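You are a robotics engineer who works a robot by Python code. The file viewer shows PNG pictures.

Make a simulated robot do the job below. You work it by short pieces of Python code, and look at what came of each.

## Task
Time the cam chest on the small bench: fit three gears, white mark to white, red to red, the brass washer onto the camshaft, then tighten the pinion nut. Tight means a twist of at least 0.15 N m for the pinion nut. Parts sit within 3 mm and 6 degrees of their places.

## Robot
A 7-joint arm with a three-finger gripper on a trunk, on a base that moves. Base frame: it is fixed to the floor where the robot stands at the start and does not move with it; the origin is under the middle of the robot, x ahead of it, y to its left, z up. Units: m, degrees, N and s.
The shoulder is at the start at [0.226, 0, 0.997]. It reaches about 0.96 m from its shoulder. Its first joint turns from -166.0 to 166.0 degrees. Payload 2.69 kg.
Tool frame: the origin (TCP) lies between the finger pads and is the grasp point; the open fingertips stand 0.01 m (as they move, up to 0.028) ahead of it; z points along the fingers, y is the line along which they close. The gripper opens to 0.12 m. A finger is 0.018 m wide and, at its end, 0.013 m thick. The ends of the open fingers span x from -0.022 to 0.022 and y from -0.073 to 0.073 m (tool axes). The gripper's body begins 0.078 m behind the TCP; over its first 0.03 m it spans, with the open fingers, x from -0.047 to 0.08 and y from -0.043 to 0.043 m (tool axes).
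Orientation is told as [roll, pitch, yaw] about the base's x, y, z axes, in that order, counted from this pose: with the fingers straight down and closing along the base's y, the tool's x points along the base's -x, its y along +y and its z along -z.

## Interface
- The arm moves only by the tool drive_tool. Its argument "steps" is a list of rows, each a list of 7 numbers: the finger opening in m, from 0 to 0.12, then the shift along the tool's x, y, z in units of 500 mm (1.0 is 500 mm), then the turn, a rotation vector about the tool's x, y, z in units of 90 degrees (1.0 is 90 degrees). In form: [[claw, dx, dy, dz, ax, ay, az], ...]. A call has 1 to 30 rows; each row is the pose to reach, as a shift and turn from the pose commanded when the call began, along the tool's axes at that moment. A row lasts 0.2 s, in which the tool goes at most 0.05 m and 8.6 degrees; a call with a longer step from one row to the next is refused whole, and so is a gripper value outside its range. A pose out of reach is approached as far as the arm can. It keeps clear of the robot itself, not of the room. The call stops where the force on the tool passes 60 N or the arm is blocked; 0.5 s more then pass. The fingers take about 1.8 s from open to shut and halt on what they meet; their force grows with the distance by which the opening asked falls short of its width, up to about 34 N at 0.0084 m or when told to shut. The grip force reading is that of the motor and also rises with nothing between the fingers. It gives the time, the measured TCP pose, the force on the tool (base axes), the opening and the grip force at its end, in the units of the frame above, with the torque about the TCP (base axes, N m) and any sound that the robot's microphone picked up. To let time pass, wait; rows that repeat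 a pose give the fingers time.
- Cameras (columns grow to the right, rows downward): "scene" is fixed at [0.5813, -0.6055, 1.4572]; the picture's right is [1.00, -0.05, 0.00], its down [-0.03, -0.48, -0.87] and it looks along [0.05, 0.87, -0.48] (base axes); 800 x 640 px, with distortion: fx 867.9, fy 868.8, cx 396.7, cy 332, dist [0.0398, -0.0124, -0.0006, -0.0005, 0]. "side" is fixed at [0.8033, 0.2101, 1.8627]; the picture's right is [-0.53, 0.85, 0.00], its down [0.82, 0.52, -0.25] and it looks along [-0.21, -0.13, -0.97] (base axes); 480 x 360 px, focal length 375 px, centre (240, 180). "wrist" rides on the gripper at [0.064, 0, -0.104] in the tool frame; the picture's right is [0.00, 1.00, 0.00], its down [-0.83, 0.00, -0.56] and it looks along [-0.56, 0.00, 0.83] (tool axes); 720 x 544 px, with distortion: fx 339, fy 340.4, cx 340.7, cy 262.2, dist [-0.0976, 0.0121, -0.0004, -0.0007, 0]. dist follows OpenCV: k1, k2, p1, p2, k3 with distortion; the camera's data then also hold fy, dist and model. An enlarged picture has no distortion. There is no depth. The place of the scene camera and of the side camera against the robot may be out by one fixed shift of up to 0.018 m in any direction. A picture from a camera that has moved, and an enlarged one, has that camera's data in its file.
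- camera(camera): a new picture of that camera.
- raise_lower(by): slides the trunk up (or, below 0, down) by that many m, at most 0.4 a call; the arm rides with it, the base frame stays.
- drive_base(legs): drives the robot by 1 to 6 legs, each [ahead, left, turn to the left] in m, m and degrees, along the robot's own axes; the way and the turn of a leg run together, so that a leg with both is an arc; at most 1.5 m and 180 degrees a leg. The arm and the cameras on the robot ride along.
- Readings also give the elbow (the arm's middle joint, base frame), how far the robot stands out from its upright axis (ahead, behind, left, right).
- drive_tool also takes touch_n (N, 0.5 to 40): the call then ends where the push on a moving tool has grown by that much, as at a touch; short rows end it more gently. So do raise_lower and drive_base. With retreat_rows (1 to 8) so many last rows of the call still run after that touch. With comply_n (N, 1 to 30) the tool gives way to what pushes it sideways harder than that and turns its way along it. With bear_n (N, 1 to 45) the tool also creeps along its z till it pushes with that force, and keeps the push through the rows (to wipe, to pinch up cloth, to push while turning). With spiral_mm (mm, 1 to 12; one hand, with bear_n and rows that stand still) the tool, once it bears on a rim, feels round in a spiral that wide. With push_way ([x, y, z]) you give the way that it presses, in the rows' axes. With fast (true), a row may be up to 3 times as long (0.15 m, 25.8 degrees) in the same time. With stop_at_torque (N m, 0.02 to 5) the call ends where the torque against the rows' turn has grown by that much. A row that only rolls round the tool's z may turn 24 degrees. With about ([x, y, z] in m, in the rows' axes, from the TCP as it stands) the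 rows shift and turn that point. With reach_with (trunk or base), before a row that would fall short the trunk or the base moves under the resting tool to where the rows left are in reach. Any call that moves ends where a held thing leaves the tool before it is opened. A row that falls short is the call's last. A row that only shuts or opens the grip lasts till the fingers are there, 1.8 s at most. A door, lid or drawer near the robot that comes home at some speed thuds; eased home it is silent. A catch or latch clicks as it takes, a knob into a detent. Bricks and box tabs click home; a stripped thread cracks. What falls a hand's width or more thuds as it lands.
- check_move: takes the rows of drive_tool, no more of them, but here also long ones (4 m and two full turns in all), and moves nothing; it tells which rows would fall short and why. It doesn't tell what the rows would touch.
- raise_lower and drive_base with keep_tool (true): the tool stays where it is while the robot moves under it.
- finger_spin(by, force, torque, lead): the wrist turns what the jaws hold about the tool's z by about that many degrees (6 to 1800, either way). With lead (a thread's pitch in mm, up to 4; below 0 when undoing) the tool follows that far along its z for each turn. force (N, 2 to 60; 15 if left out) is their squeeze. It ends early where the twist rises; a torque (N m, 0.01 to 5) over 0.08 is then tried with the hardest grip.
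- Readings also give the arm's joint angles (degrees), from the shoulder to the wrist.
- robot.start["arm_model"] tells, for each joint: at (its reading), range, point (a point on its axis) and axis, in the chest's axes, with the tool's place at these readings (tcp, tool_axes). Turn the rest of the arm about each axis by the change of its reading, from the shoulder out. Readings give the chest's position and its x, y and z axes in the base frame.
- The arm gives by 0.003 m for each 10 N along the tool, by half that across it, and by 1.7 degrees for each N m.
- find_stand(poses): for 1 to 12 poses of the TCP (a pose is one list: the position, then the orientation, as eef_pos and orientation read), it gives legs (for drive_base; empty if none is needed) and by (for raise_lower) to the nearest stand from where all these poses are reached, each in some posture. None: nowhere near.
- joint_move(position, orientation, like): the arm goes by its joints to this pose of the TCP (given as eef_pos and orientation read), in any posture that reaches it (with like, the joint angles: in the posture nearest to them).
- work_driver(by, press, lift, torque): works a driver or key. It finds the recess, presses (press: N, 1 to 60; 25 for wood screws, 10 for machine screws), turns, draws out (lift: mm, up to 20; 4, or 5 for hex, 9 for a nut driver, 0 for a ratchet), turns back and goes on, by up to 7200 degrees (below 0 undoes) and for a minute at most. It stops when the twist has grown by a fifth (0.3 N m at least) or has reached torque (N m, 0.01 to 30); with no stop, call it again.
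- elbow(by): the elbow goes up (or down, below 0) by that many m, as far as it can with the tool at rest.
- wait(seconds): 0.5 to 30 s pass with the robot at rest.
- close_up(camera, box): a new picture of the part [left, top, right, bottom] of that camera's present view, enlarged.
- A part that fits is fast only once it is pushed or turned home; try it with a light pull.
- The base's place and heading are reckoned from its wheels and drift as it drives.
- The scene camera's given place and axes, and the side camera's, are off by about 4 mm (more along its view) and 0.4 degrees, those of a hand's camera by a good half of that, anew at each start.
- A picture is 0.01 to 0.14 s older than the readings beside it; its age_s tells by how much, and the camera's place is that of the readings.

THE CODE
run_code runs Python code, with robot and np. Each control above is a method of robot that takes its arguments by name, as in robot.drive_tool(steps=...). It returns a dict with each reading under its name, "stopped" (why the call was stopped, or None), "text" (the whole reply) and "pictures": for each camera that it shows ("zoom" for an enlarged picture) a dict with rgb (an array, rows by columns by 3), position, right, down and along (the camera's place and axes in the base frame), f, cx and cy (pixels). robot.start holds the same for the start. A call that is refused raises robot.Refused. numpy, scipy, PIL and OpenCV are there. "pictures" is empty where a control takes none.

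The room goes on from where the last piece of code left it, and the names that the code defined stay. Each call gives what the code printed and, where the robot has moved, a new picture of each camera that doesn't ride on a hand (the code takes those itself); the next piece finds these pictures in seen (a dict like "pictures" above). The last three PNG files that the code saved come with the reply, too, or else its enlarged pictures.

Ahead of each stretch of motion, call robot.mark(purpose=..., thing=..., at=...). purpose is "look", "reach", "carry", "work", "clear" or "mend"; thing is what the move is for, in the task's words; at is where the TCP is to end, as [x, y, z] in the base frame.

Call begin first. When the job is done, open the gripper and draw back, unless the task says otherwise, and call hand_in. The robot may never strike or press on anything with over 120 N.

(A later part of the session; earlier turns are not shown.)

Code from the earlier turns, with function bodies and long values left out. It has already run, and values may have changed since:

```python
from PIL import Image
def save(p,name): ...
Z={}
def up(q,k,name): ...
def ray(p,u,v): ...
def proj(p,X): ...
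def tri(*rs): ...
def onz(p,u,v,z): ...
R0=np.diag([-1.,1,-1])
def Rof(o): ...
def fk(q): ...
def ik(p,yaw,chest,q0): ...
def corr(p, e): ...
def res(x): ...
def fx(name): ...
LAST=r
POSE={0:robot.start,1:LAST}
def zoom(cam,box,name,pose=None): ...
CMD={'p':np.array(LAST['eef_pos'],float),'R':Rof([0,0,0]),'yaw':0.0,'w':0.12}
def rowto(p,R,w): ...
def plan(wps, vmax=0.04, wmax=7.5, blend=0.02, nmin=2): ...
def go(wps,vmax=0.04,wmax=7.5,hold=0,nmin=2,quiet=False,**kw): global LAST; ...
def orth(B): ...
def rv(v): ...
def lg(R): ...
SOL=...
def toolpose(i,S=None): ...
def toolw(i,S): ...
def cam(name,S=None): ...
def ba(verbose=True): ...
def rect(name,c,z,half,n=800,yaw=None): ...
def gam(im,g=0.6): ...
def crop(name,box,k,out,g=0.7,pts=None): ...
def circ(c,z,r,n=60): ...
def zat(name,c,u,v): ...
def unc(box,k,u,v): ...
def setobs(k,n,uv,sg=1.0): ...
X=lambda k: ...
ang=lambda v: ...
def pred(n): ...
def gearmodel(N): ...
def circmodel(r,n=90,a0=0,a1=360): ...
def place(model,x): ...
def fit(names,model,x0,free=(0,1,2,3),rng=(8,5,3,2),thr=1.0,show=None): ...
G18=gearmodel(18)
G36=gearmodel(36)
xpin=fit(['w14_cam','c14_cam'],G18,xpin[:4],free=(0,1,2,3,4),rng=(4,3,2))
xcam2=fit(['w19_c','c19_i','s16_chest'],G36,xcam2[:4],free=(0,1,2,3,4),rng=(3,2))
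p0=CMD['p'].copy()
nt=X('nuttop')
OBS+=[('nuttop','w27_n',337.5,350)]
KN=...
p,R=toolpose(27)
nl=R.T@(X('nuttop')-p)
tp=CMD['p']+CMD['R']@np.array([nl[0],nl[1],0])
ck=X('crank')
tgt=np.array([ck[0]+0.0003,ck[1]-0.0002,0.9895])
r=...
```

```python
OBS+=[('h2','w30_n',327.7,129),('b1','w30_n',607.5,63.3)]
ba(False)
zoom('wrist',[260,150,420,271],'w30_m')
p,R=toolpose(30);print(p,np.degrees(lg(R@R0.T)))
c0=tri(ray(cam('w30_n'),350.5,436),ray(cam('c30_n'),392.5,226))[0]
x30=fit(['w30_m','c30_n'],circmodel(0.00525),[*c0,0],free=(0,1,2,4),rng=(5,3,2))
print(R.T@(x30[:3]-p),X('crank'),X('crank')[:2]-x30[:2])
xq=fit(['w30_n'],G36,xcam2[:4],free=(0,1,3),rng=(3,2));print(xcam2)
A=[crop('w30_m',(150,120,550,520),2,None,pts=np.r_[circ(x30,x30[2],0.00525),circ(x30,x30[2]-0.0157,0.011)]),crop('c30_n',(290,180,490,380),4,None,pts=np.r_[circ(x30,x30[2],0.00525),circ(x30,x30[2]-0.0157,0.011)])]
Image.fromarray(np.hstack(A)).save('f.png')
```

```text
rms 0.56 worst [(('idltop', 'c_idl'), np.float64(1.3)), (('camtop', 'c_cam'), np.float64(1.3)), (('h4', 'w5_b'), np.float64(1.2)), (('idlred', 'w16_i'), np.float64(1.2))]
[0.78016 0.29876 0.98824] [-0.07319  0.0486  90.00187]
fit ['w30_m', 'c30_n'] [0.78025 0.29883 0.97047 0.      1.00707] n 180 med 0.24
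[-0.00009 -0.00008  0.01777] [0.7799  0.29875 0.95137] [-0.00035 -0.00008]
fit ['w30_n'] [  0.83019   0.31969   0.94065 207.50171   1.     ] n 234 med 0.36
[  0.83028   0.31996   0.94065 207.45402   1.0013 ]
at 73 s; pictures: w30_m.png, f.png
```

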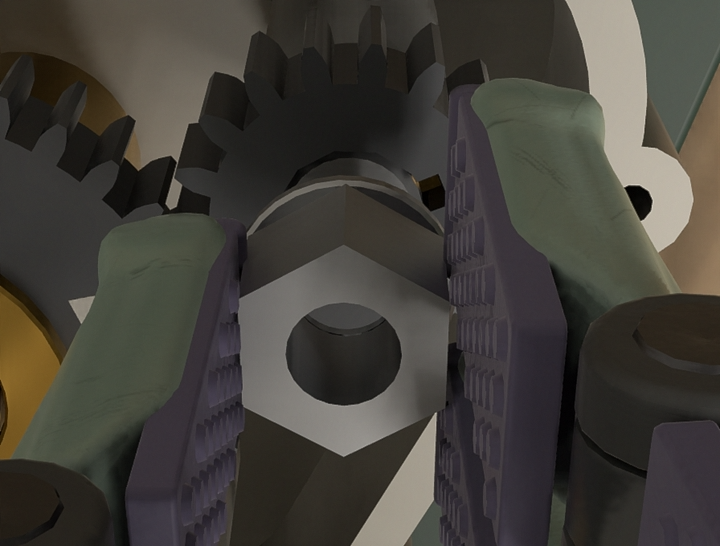

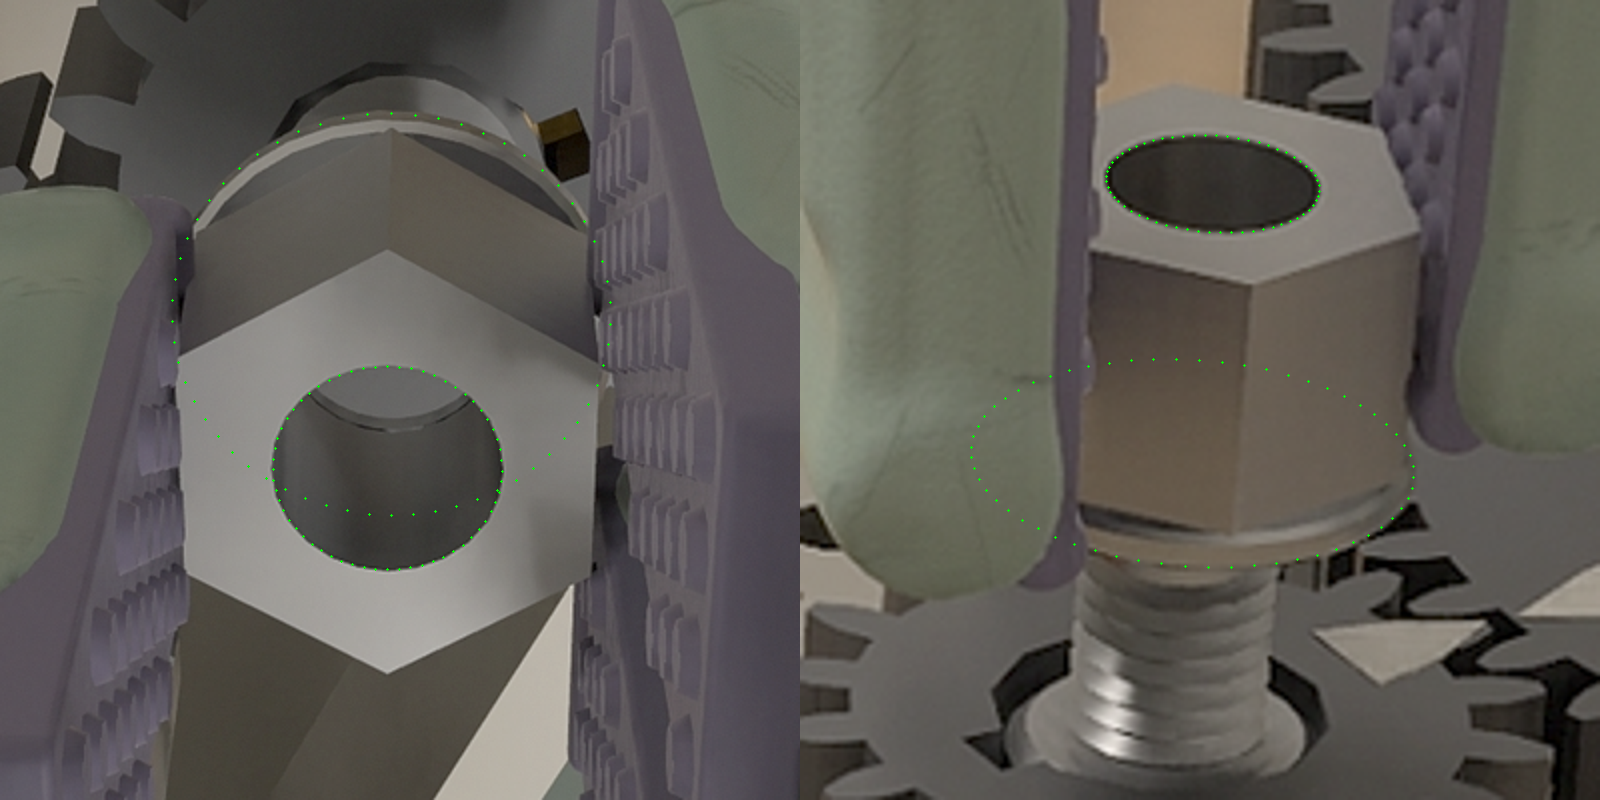

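```python
b0=CMD['p']+[-0.00035,-0.0001,0];NUTXY=b0[:2].copy()
r=go([(b0+[0,0,-0.0015],90,0.013),(b0+[0,0,-0.010],90,0.013)],vmax=0.0011,touch_n=3)
zoom('wrist',[260,150,420,271],'w31_m')
zoom('scene',[455,265,588,371],'c31_n')
def nutz(n,z0):
    return fit([n],circmodel(0.00528),[*X('crank')[:2],z0,0],free=(0,2),rng=(8,5,3,2))
x31=nutz('c31_n',r['eef_pos'][2]-0.0178)
```

```text
STOPPED stopped in row 11: the force on the tool changed by as much as was asked; the commanded pose now lies on the row's line, as far along as the tool got
pose 31 cmd [0.7791 0.2996 0.9798] 90.0
t: 76.1
eef_pos: [0.7791, 0.2996, 0.9798]
orientation: [0.0, 0.1, 90.0]
ft_force: [0.0, -0.7, -0.1]
wrist_torque: [0.02, -0.01, 0.01]
width: 0.0194
grasp_force: 20.1
joint angles: [-75.2, 107.3, 68.2, 109.6, 65.7, 103.5, 49.0]
elbow: [0.4956, 0.5012, 1.1171]
joints allow a turn about the tool's z of: [120.0, -50.0]
trunk travel left (down, up): [-0.575, 0.038]
robot x, y, heading: [0.1515, 0.1833, 0.1]
stands out: [0.679, 0.306, 0.393, 0.306]
chest position: [0.277, 0.182, 0.9978]
chest axes: [[1.0, -0.0019, 0.0], [0.0019, 1.0, 0.0], [0.0, 0.0, 1.0]]
stopped in row 11: the force on the tool changed by as much as was asked; the commanded pose now lies on the row's line, as far along as the tool got
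fit ['c31_n'] [0.77988 0.29875 0.96259 0.      1.     ] n 90 med 0.25
at 76 s; pictures: scene, side, w31_m.png, c31_n.png
```

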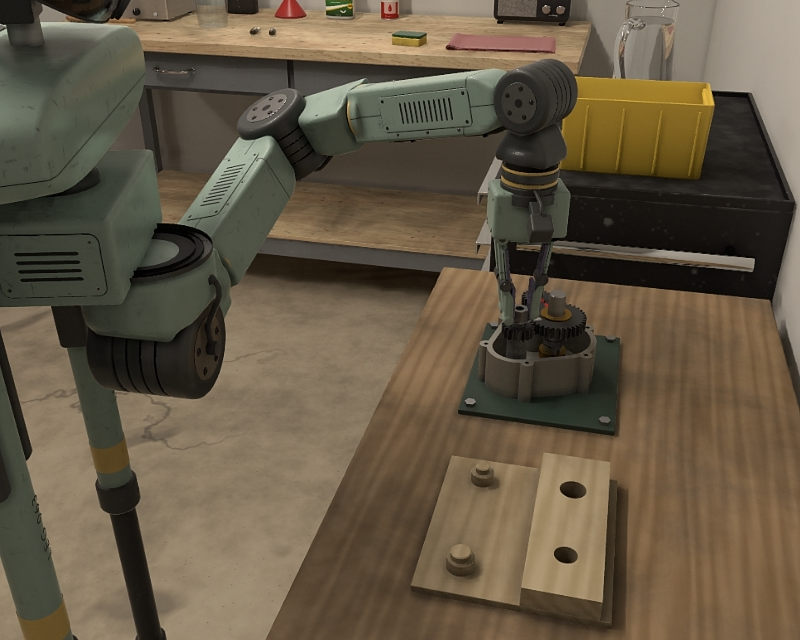

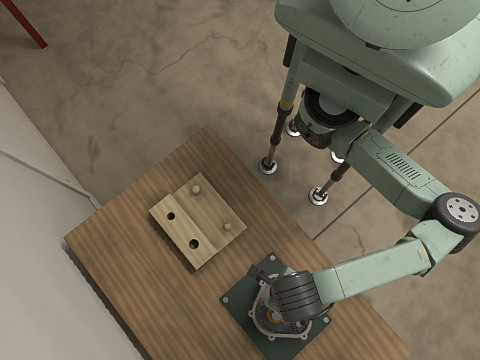

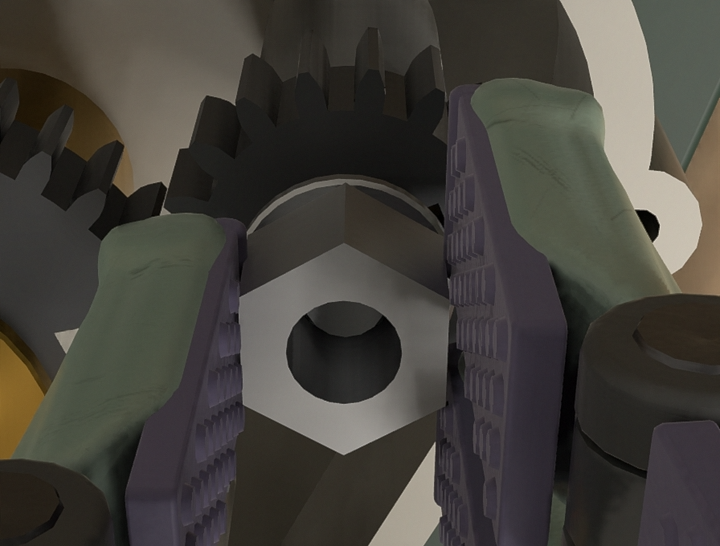

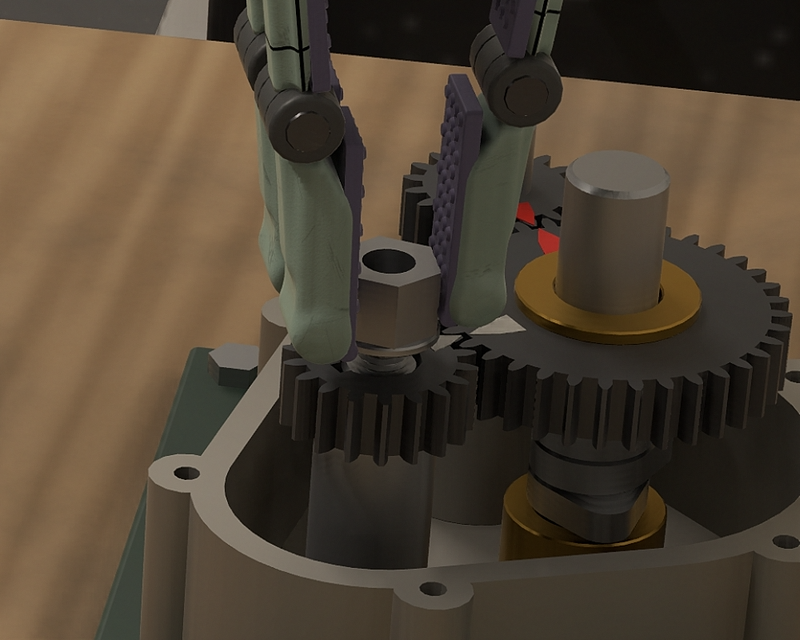

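```python
robot.mark(purpose='work',thing='pinion nut',at=[float(NUTXY[0]),float(NUTXY[1]),0.9745])
def spin(**k):
    global LAST
    LAST=robot.finger_spin(**k);POSE[max(POSE)+1]=LAST;print(LAST['text']);i=max(POSE)
    zoom('wrist',[260,150,420,271],'w%d_m'%i);zoom('scene',[455,265,588,371],'c%d_n'%i);return i
i=spin(by=360,force=15,torque=0.25,lead=1.5)
```

```text
t: 95.3
eef_pos: [0.7801, 0.2987, 0.9772]
orientation: [0.2, -0.1, 29.9]
ft_force: [-1.0, 0.8, -0.2]
mean force: [-0.03, 0.01, 0.03]
wrist_torque: [-0.01, 0.01, 0.03]
width: 0.0292
grasp_force: 0.1
joint angles: [-70.9, 98.3, 62.4, 109.8, 71.7, 112.7, 105.4]
elbow: [0.5202, 0.505, 1.0678]
trunk travel left (down, up): [-0.575, 0.038]
robot x, y, heading: [0.1515, 0.1833, 0.1]
stands out: [0.68, 0.306, 0.392, 0.306]
chest position: [0.277, 0.182, 0.9978]
chest axes: [[1.0, -0.0018, 0.0], [0.0018, 1.0, 0.0], [0.0, 0.0, 1.0]]
fingers rolled: 360.0
strokes: 5
at 95 s; pictures: scene, side, w32_m.png, c32_n.png
```

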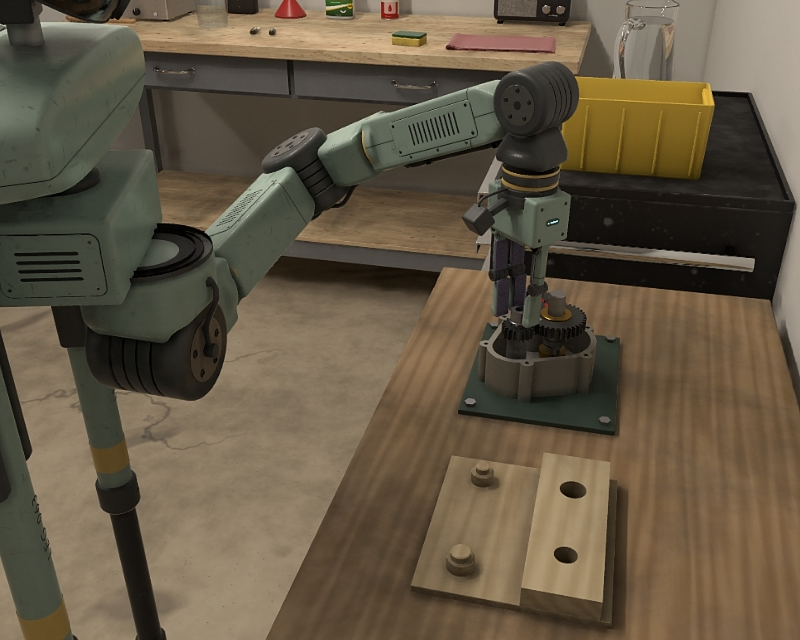

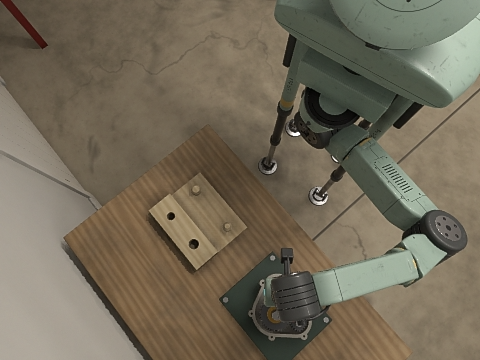

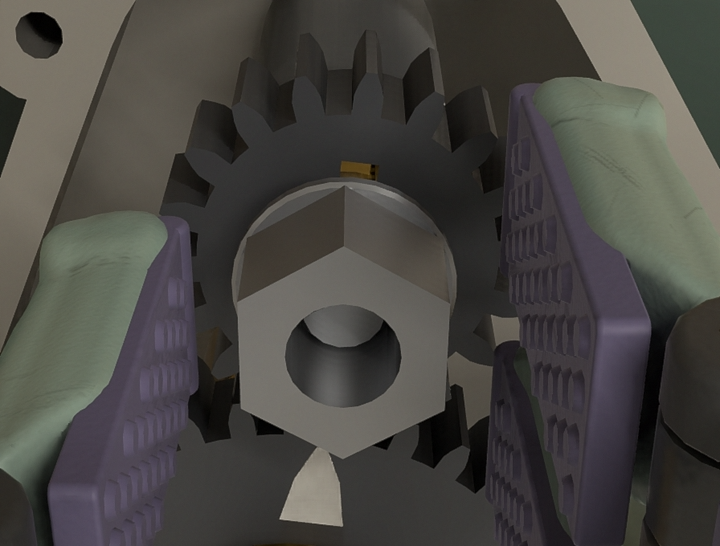

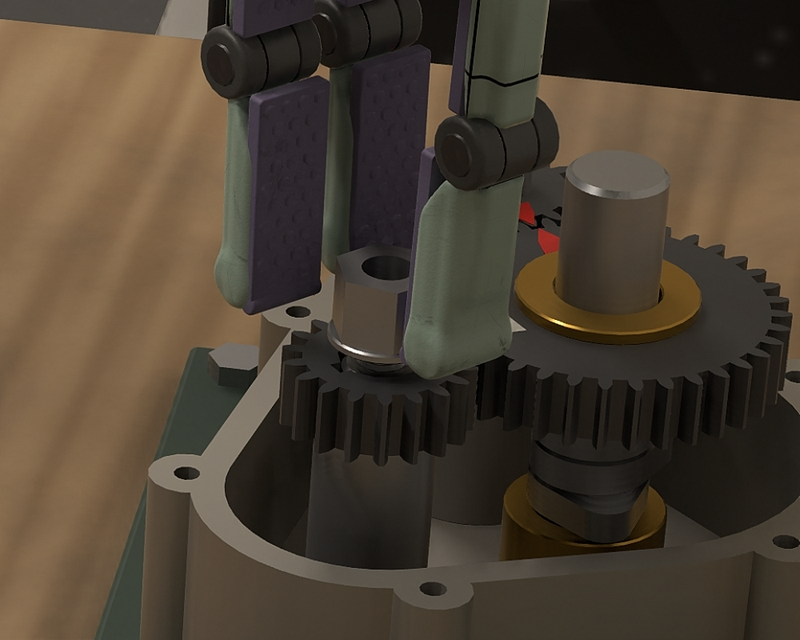

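```python
x32=nutz('c32_n',0.9611);print((x31[2]-x32[2])*1000)
xq=fit(['c32_n'],G18,xpin[:4],free=(0,2,3),rng=(3,2))
for a_ in (-90,-60,60):
    print(a_,robot.check_move(steps=[[0.029,0,0,0,0,0,a_/90*k/6] for k in range(1,7)])['text'])
```

```text
fit ['c32_n'] [0.77985 0.29875 0.96109 0.      1.     ] n 86 med 0.25
1.5053196737112584
fit ['c32_n'] [ 0.77954  0.29886  0.94066 23.19891  1.     ] n 203 med 0.25
-90 every row is in reach
-60 every row is in reach
60 every row is in reach
at 95 s; pictures: scene, side
```

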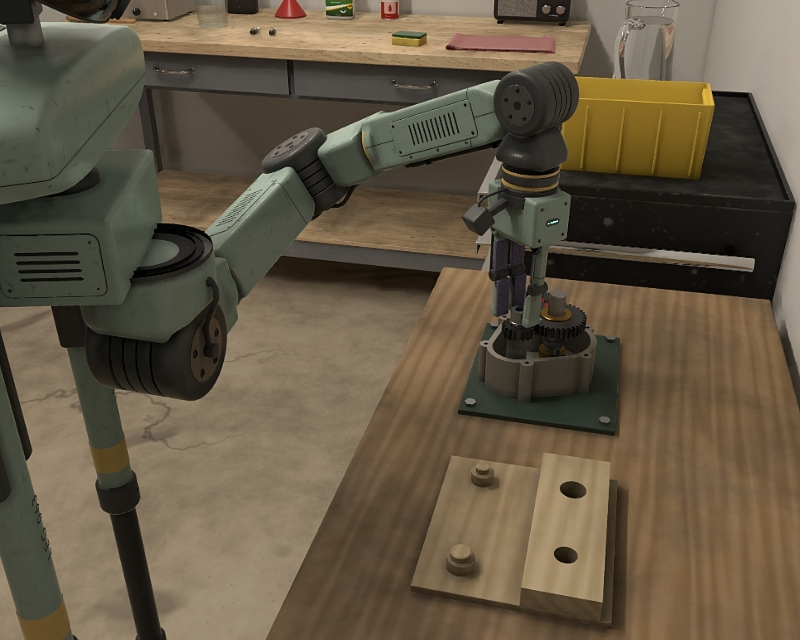

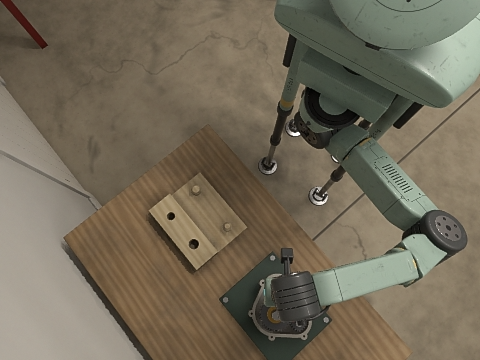

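```python
rows=[[0.029,0,0,0,0,0,-120/90*k/6] for k in range(1,7)]
chk=robot.check_move(steps=rows);print(chk['text'])
if 'every row' not in chk['text']: rows=rows[:3]
r=robot.drive_tool(steps=rows);print(r['text'])
assert not r['stopped'] and np.linalg.norm(np.array(r['eef_pos'][:2])-X('crank')[:2])<0.002
i=spin(by=1260,force=15,torque=0.25,lead=1.5)
```

```text
every row is in reach
t: 96.9
eef_pos: [0.7796, 0.299, 0.9773]
orientation: [0.0, -0.2, 150.1]
ft_force: [0.5, -0.4, -0.7]
wrist_torque: [0.0, 0.02, -0.01]
width: 0.0292
grasp_force: 0.1
joint angles: [-77.2, 112.9, 72.0, 109.8, 62.2, 98.2, -8.4]
elbow: [0.482, 0.4964, 1.1469]
joints allow a turn about the tool's z of: [180.0, -10.0]
trunk travel left (down, up): [-0.575, 0.038]
robot x, y, heading: [0.1515, 0.1833, 0.1]
stands out: [0.71, 0.306, 0.388, 0.306]
chest position: [0.277, 0.1821, 0.9984]
chest axes: [[1.0, -0.0019, 0.0], [0.0019, 1.0, -0.0001], [0.0, 0.0001, 1.0]]
t: 154.2
eef_pos: [0.7801, 0.2977, 0.9726]
orientation: [0.4, -0.1, -10.5]
ft_force: [0.1, -0.5, 0.0]
mean force: [0.27, -0.5, 0.04]
wrist_torque: [0.06, -0.03, -0.03]
width: 0.0292
grasp_force: 0.1
joint angles: [-69.4, 94.6, 60.6, 110.7, 74.5, 115.5, 144.5]
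elbow: [0.5349, 0.5024, 1.043]
trunk travel left (down, up): [-0.576, 0.037]
robot x, y, heading: [0.1515, 0.1833, 0.1]
stands out: [0.679, 0.306, 0.395, 0.306]
chest position: [0.277, 0.182, 0.9985]
chest axes: [[1.0, -0.0018, 0.0], [0.0018, 1.0, 0.0], [0.0, 0.0, 1.0]]
fingers rolled: 1061.0
strokes: 12
at 154 s; pictures: scene, side, w33_m.png, c33_n.png
```

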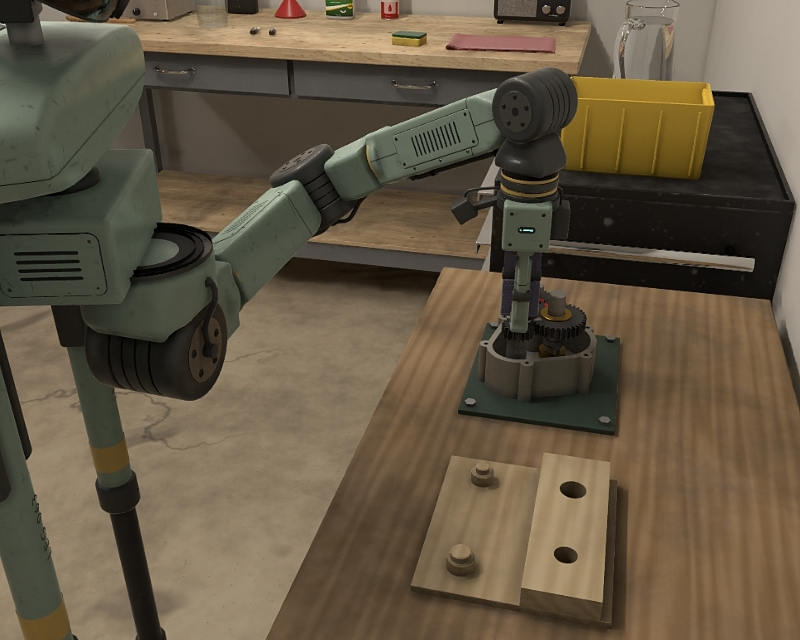

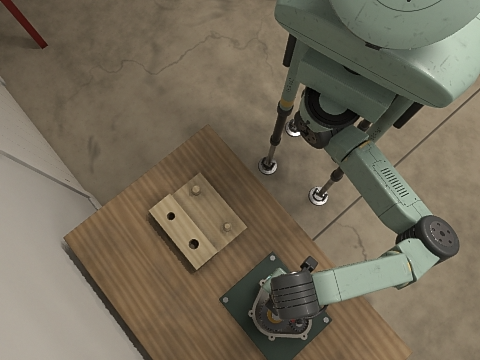

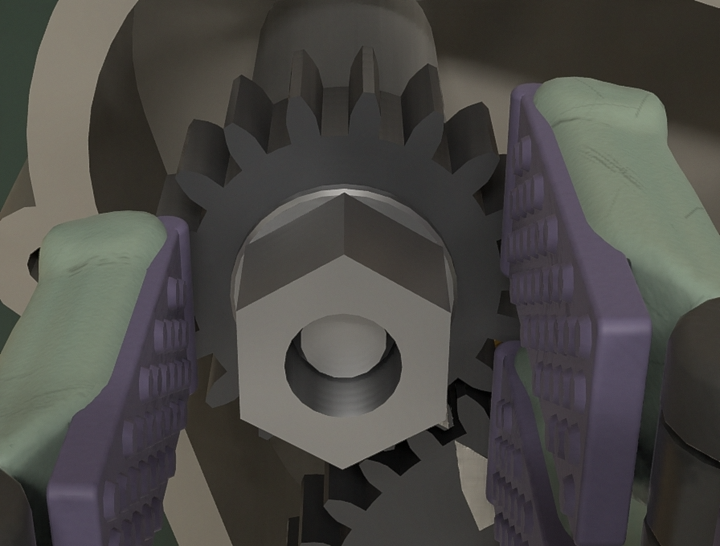

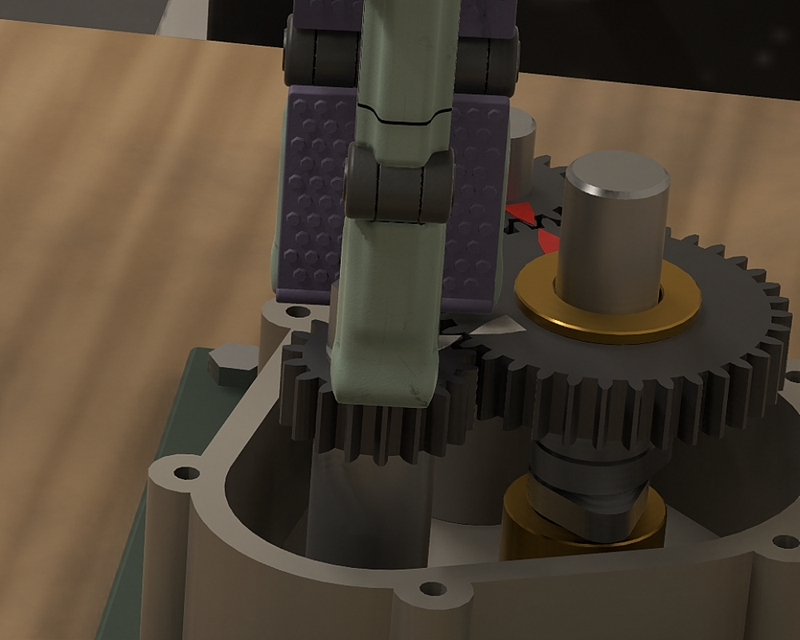

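```python
print({k:v for k,v in LAST.items() if k not in('text','pictures')})
p,R=toolpose(33)
xa=fit(['w33_m'],G18,xpin[:4],free=(0,1,2,3),rng=(12,8,5,3,2))
c0=onz(cam('w33_m'),343,365,xa[2]+0.016)
xn=fit(['w33_m'],circmodel(0.00528),[*c0,0],free=(0,1,4),rng=(5,3,2))
print('nut top over pinion',(zat('w33_m',xa[:2]+(X('crank')[:2]-xpin[:2]),*proj(cam('w33_m'),xn[:3])[0])[0]-xa[2])*1000)
```

```text
{'stopped': None, 't': 154.2, 'eef_pos': [0.7801, 0.2977, 0.9726], 'orientation': [0.4, -0.1, -10.5], 'ft_force': [0.1, -0.5, 0.0], 'mean force': [0.27, -0.5, 0.04], 'wrist_torque': [0.06, -0.03, -0.03], 'width': 0.0292, 'grasp_force': 0.1, 'joint angles': [-69.4, 94.6, 60.6, 110.7, 74.5, 115.5, 144.5], 'elbow': [0.5349, 0.5024, 1.043], 'trunk travel left (down, up)': [-0.576, 0.037], 'robot x, y, heading': [0.1515, 0.1833, 0.1], 'stands out': [0.679, 0.306, 0.395, 0.306], 'chest position': [0.277, 0.182, 0.9985], 'chest axes': [[1.0, -0.0018, 0.0], [0.0018, 1.0, 0.0], [0.0, 0.0, 1.0]], 'fingers rolled': 1061.0, 'strokes': 12}
fit ['w33_m'] [ 0.77981  0.29791  0.94131 23.25836  1.     ] n 182 med 0.49
fit ['w33_m'] [0.78008 0.29772 0.95731 0.      1.00071] n 86 med 0.22
nut top over pinion 16.134692570235032
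at 154 s; pictures: none, as the robot has not moved
```

```python
r=robot.drive_tool(steps=[[0.029,0,0,0,0,0,-120/90*k/6] for k in range(1,7)]);print(r['eef_pos'],r['orientation'],r['stopped'])
assert not r['stopped'] and np.linalg.norm(np.array(r['eef_pos'][:2])-X('crank')[:2])<0.002
i=spin(by=240,force=15,torque=0.25,lead=1.5);print(LAST['stopped'])
```

```text
[0.7796, 0.2975, 0.9723] [0.0, -0.2, 109.5] None
t: 167.4
eef_pos: [0.78, 0.2978, 0.9712]
orientation: [0.0, -0.1, 78.1]
ft_force: [0.3, -1.0, 0.4]
mean force: [-0.25, 0.11, 0.29]
wrist_torque: [-0.02, 0.03, 0.0]
width: 0.0292
grasp_force: 0.0
joint angles: [-69.7, 94.7, 61.0, 110.7, 74.2, 115.1, 56.1]
elbow: [0.5334, 0.5054, 1.0433]
trunk travel left (down, up): [-0.577, 0.037]
robot x, y, heading: [0.1515, 0.1833, 0.1]
stands out: [0.68, 0.306, 0.395, 0.306]
chest position: [0.2769, 0.1818, 0.9989]
chest axes: [[1.0, -0.0019, 0.0], [0.0019, 1.0, 0.0], [0.0, 0.0, 1.0]]
fingers rolled: 30.0
strokes: 3
stopped: the twist at the wrist rose to the torque asked for
the twist at the wrist rose to the torque asked for
at 167 s; pictures: scene, side, w34_m.png, c34_n.png
```

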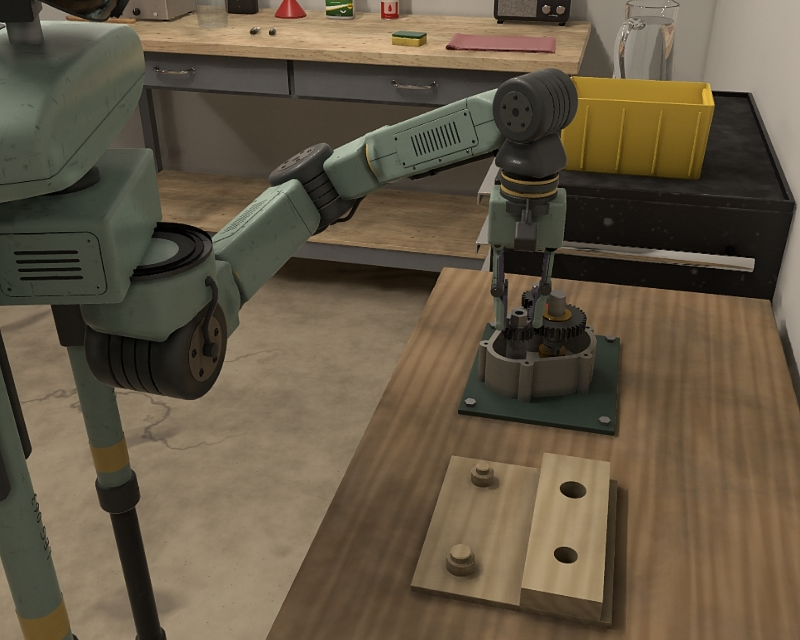

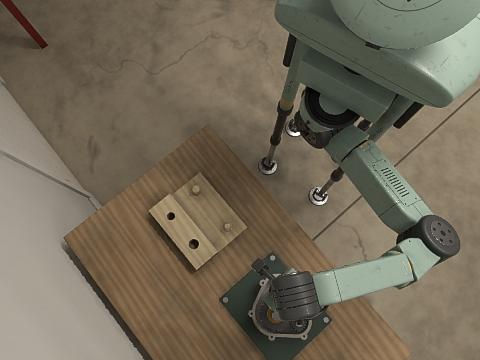

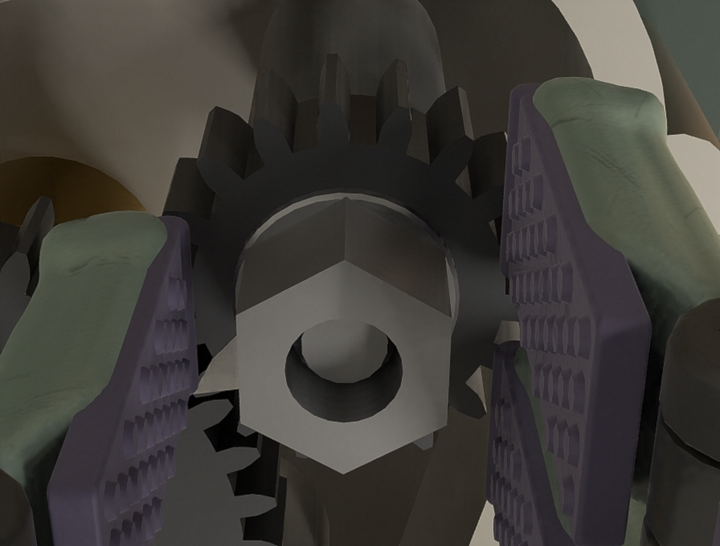

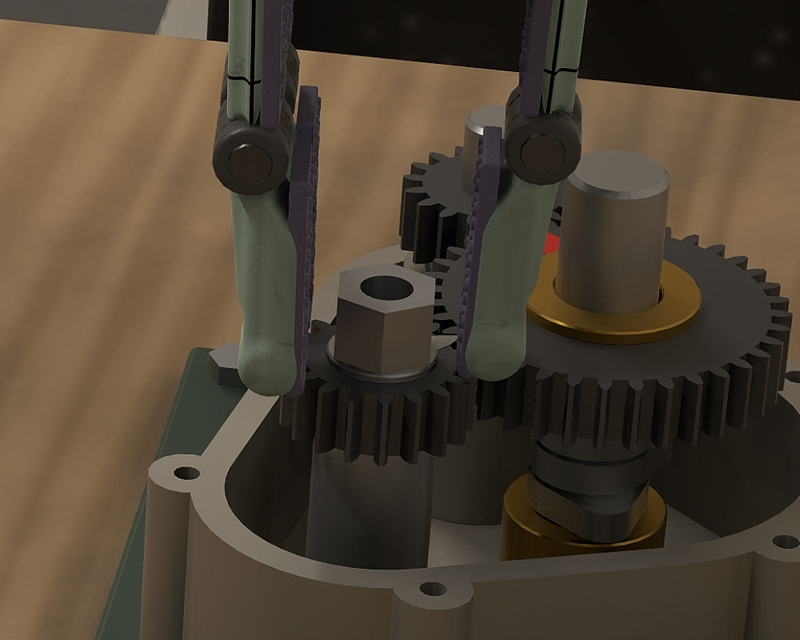

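```python
x34=nutz('c34_n',0.9566);print('descent',(x31[2]-x34[2])*1000,'expected',(360+1061+31)/360*1.5)
for i,n,uv in((33,'w33_m',(343,365)),(34,'w34_m',(344,370.5))):
    p,R=toolpose(i)
    xa=fit([n],G18,xpin[:4],free=(0,1,2,3),rng=(12,8,5,3,2));print(i,'gear face in tool z',(R.T@(xa[:3]-p)))
p,R=toolpose(25);xa=fit(['w25_w'],G36,xcam2[:4],free=(0,1,2,3),rng=(8,5,3,2));print('at fingertip touch',R.T@(xa[:3]-p))
crop('c34_n',(220,250,550,440),3,'k1.png',g=0.5)
```

```text
fit ['c34_n'] [0.77986 0.29875 0.95656 0.      1.     ] n 90 med 0.24
descent 6.0320768852188955 expected 6.05
fit ['w33_m'] [ 0.77981  0.29791  0.94131 23.25836  1.     ] n 182 med 0.49
33 gear face in tool z [ 0.00037 -0.00006  0.03129]
fit ['w34_m'] [ 0.77979  0.29808  0.94074 23.33175  1.     ] n 186 med 0.45
34 gear face in tool z [-0.00018  0.00027  0.03046]
fit ['w25_w'] [  0.82959   0.31996   0.94089 207.47841   1.     ] n 369 med 0.34
at fingertip touch [0.00046 0.00097 0.02961]
at 167 s; pictures: k1.png
```

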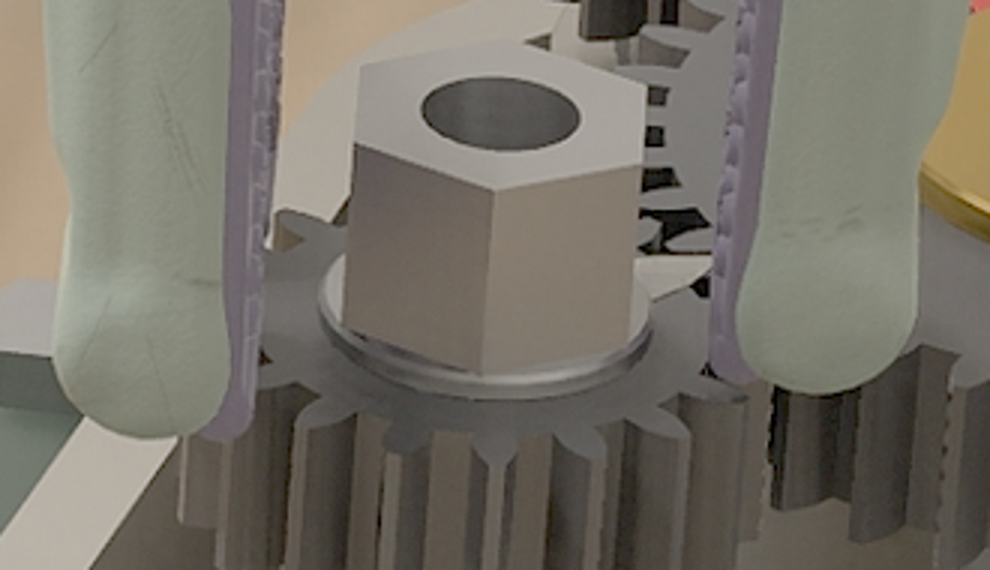

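```python
CMD.update(p=np.array([0.78,0.298,0.9712]),yaw=78.1,R=Rof([0,0,78.1]),w=0.029)
wp=[([0.78,0.298,0.998],78.1,0.029),([0.768,0.298,1.03],78.1,0.04),([0.665,0.30,1.09],78.1,0.07)]
Q=plan(wp,0.025);chk=robot.check_move(steps=[rowto(x[:3],Rof([0,0,x[3]]),x[4]) for x in Q]);print(chk['text'])
assert 'every row' in chk['text']
robot.mark(purpose='clear',thing='pinion nut',at=wp[-1][0])
r=go(wp,vmax=0.025)
zoom('scene',[475,270,608,376],'c_end')
zoom('side',[245,268,325,345],'s_end');up(Z['s_end'],2,'s_end.png')
for m,x0 in((G18,xpin[:4]),(G36,xcam2[:4]),(G18,[*X('boss')[:2],0.9406,283.1])):
    fit(['c_end','s_end'],m,x0,free=(0,1,2,3),rng=(3,2))
fit(['c_end','s_end'],circmodel(0.0187),[*xcam2[:2],0.9436,0],free=(0,1,2),rng=(3,2));
```

```text
every row is in reach
pose 35 cmd [0.665 0.3   1.09 ] 78.1
t: 169.6
eef_pos: [0.664, 0.3, 1.0903]
orientation: [0.0, -0.3, 78.2]
ft_force: [0.5, 0.3, 0.1]
wrist_torque: [0.02, -0.03, -0.01]
width: 0.0702
grasp_force: 0.1
joint angles: [-87.2, 111.9, 47.9, 114.2, 49.3, 114.6, 57.0]
elbow: [0.4203, 0.5036, 1.1566]
joints allow a turn about the tool's z of: [110.0, 0.0]
trunk travel left (down, up): [-0.577, 0.037]
robot x, y, heading: [0.1515, 0.1833, 0.1]
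stands out: [0.569, 0.306, 0.399, 0.306]
chest position: [0.2768, 0.1818, 0.9985]
chest axes: [[1.0, -0.0019, 0.0], [0.0019, 1.0, 0.0], [0.0, 0.0, 1.0]]
fit ['c_end', 's_end'] [ 0.77959  0.29884  0.94058 23.14442  1.     ] n 451 med 0.24
fit ['c_end', 's_end'] [  0.83015   0.31987   0.94049 207.53515   1.     ] n 946 med 0.25
fit ['c_end', 's_end'] [  0.81774   0.37293   0.94048 283.34109   1.     ] n 481 med 0.26
fit ['c_end', 's_end'] [0.83044 0.31942 0.94322 0.      1.     ] n 137 med 0.42
at 170 s; pictures: scene, side, c_end.png, s_end.png
```

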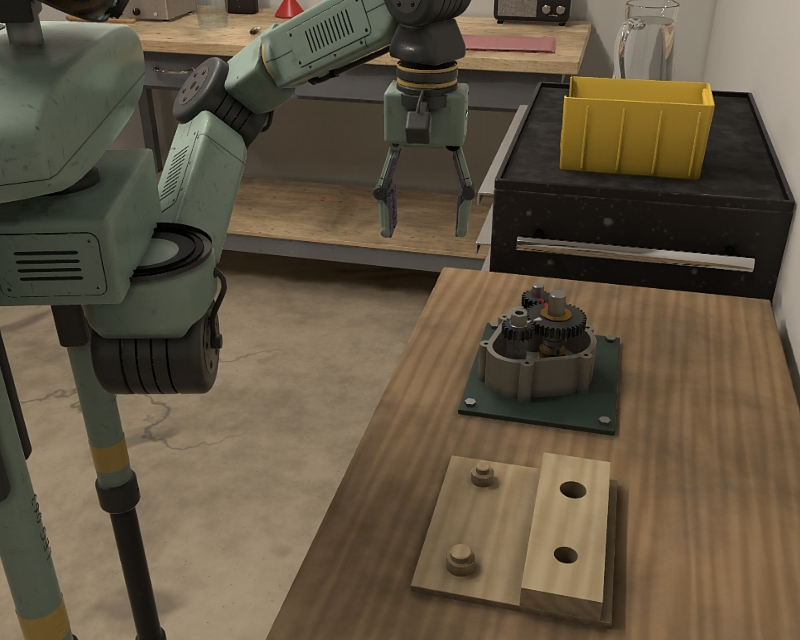

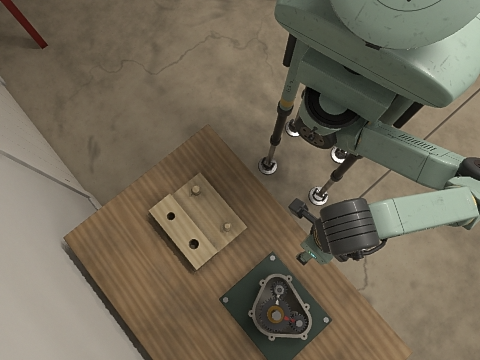

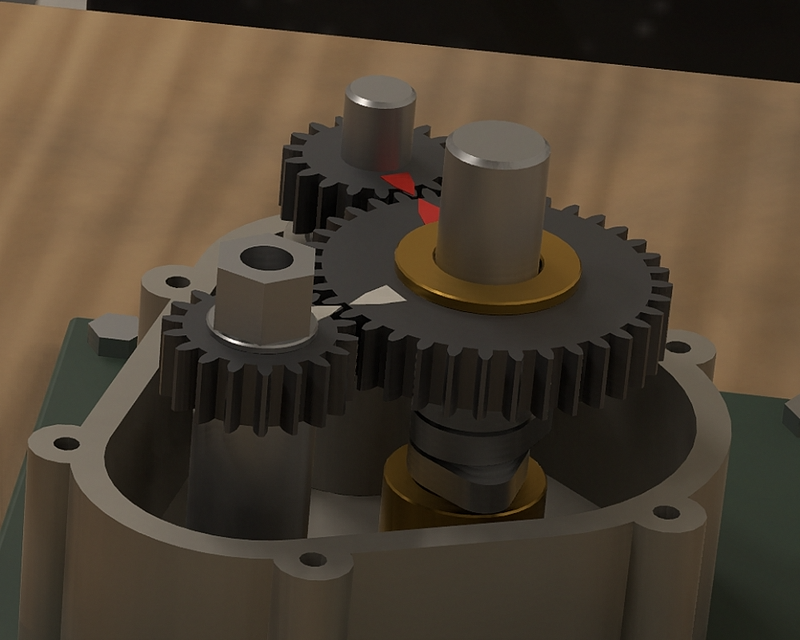

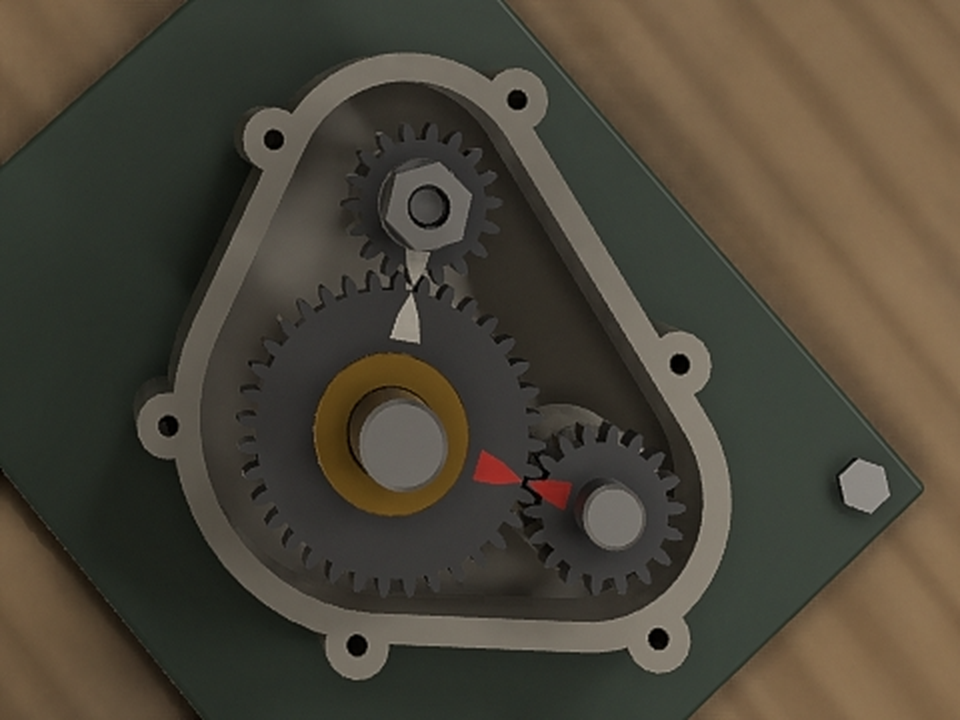

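Request:
hand_in()

```text
Handed in.
```

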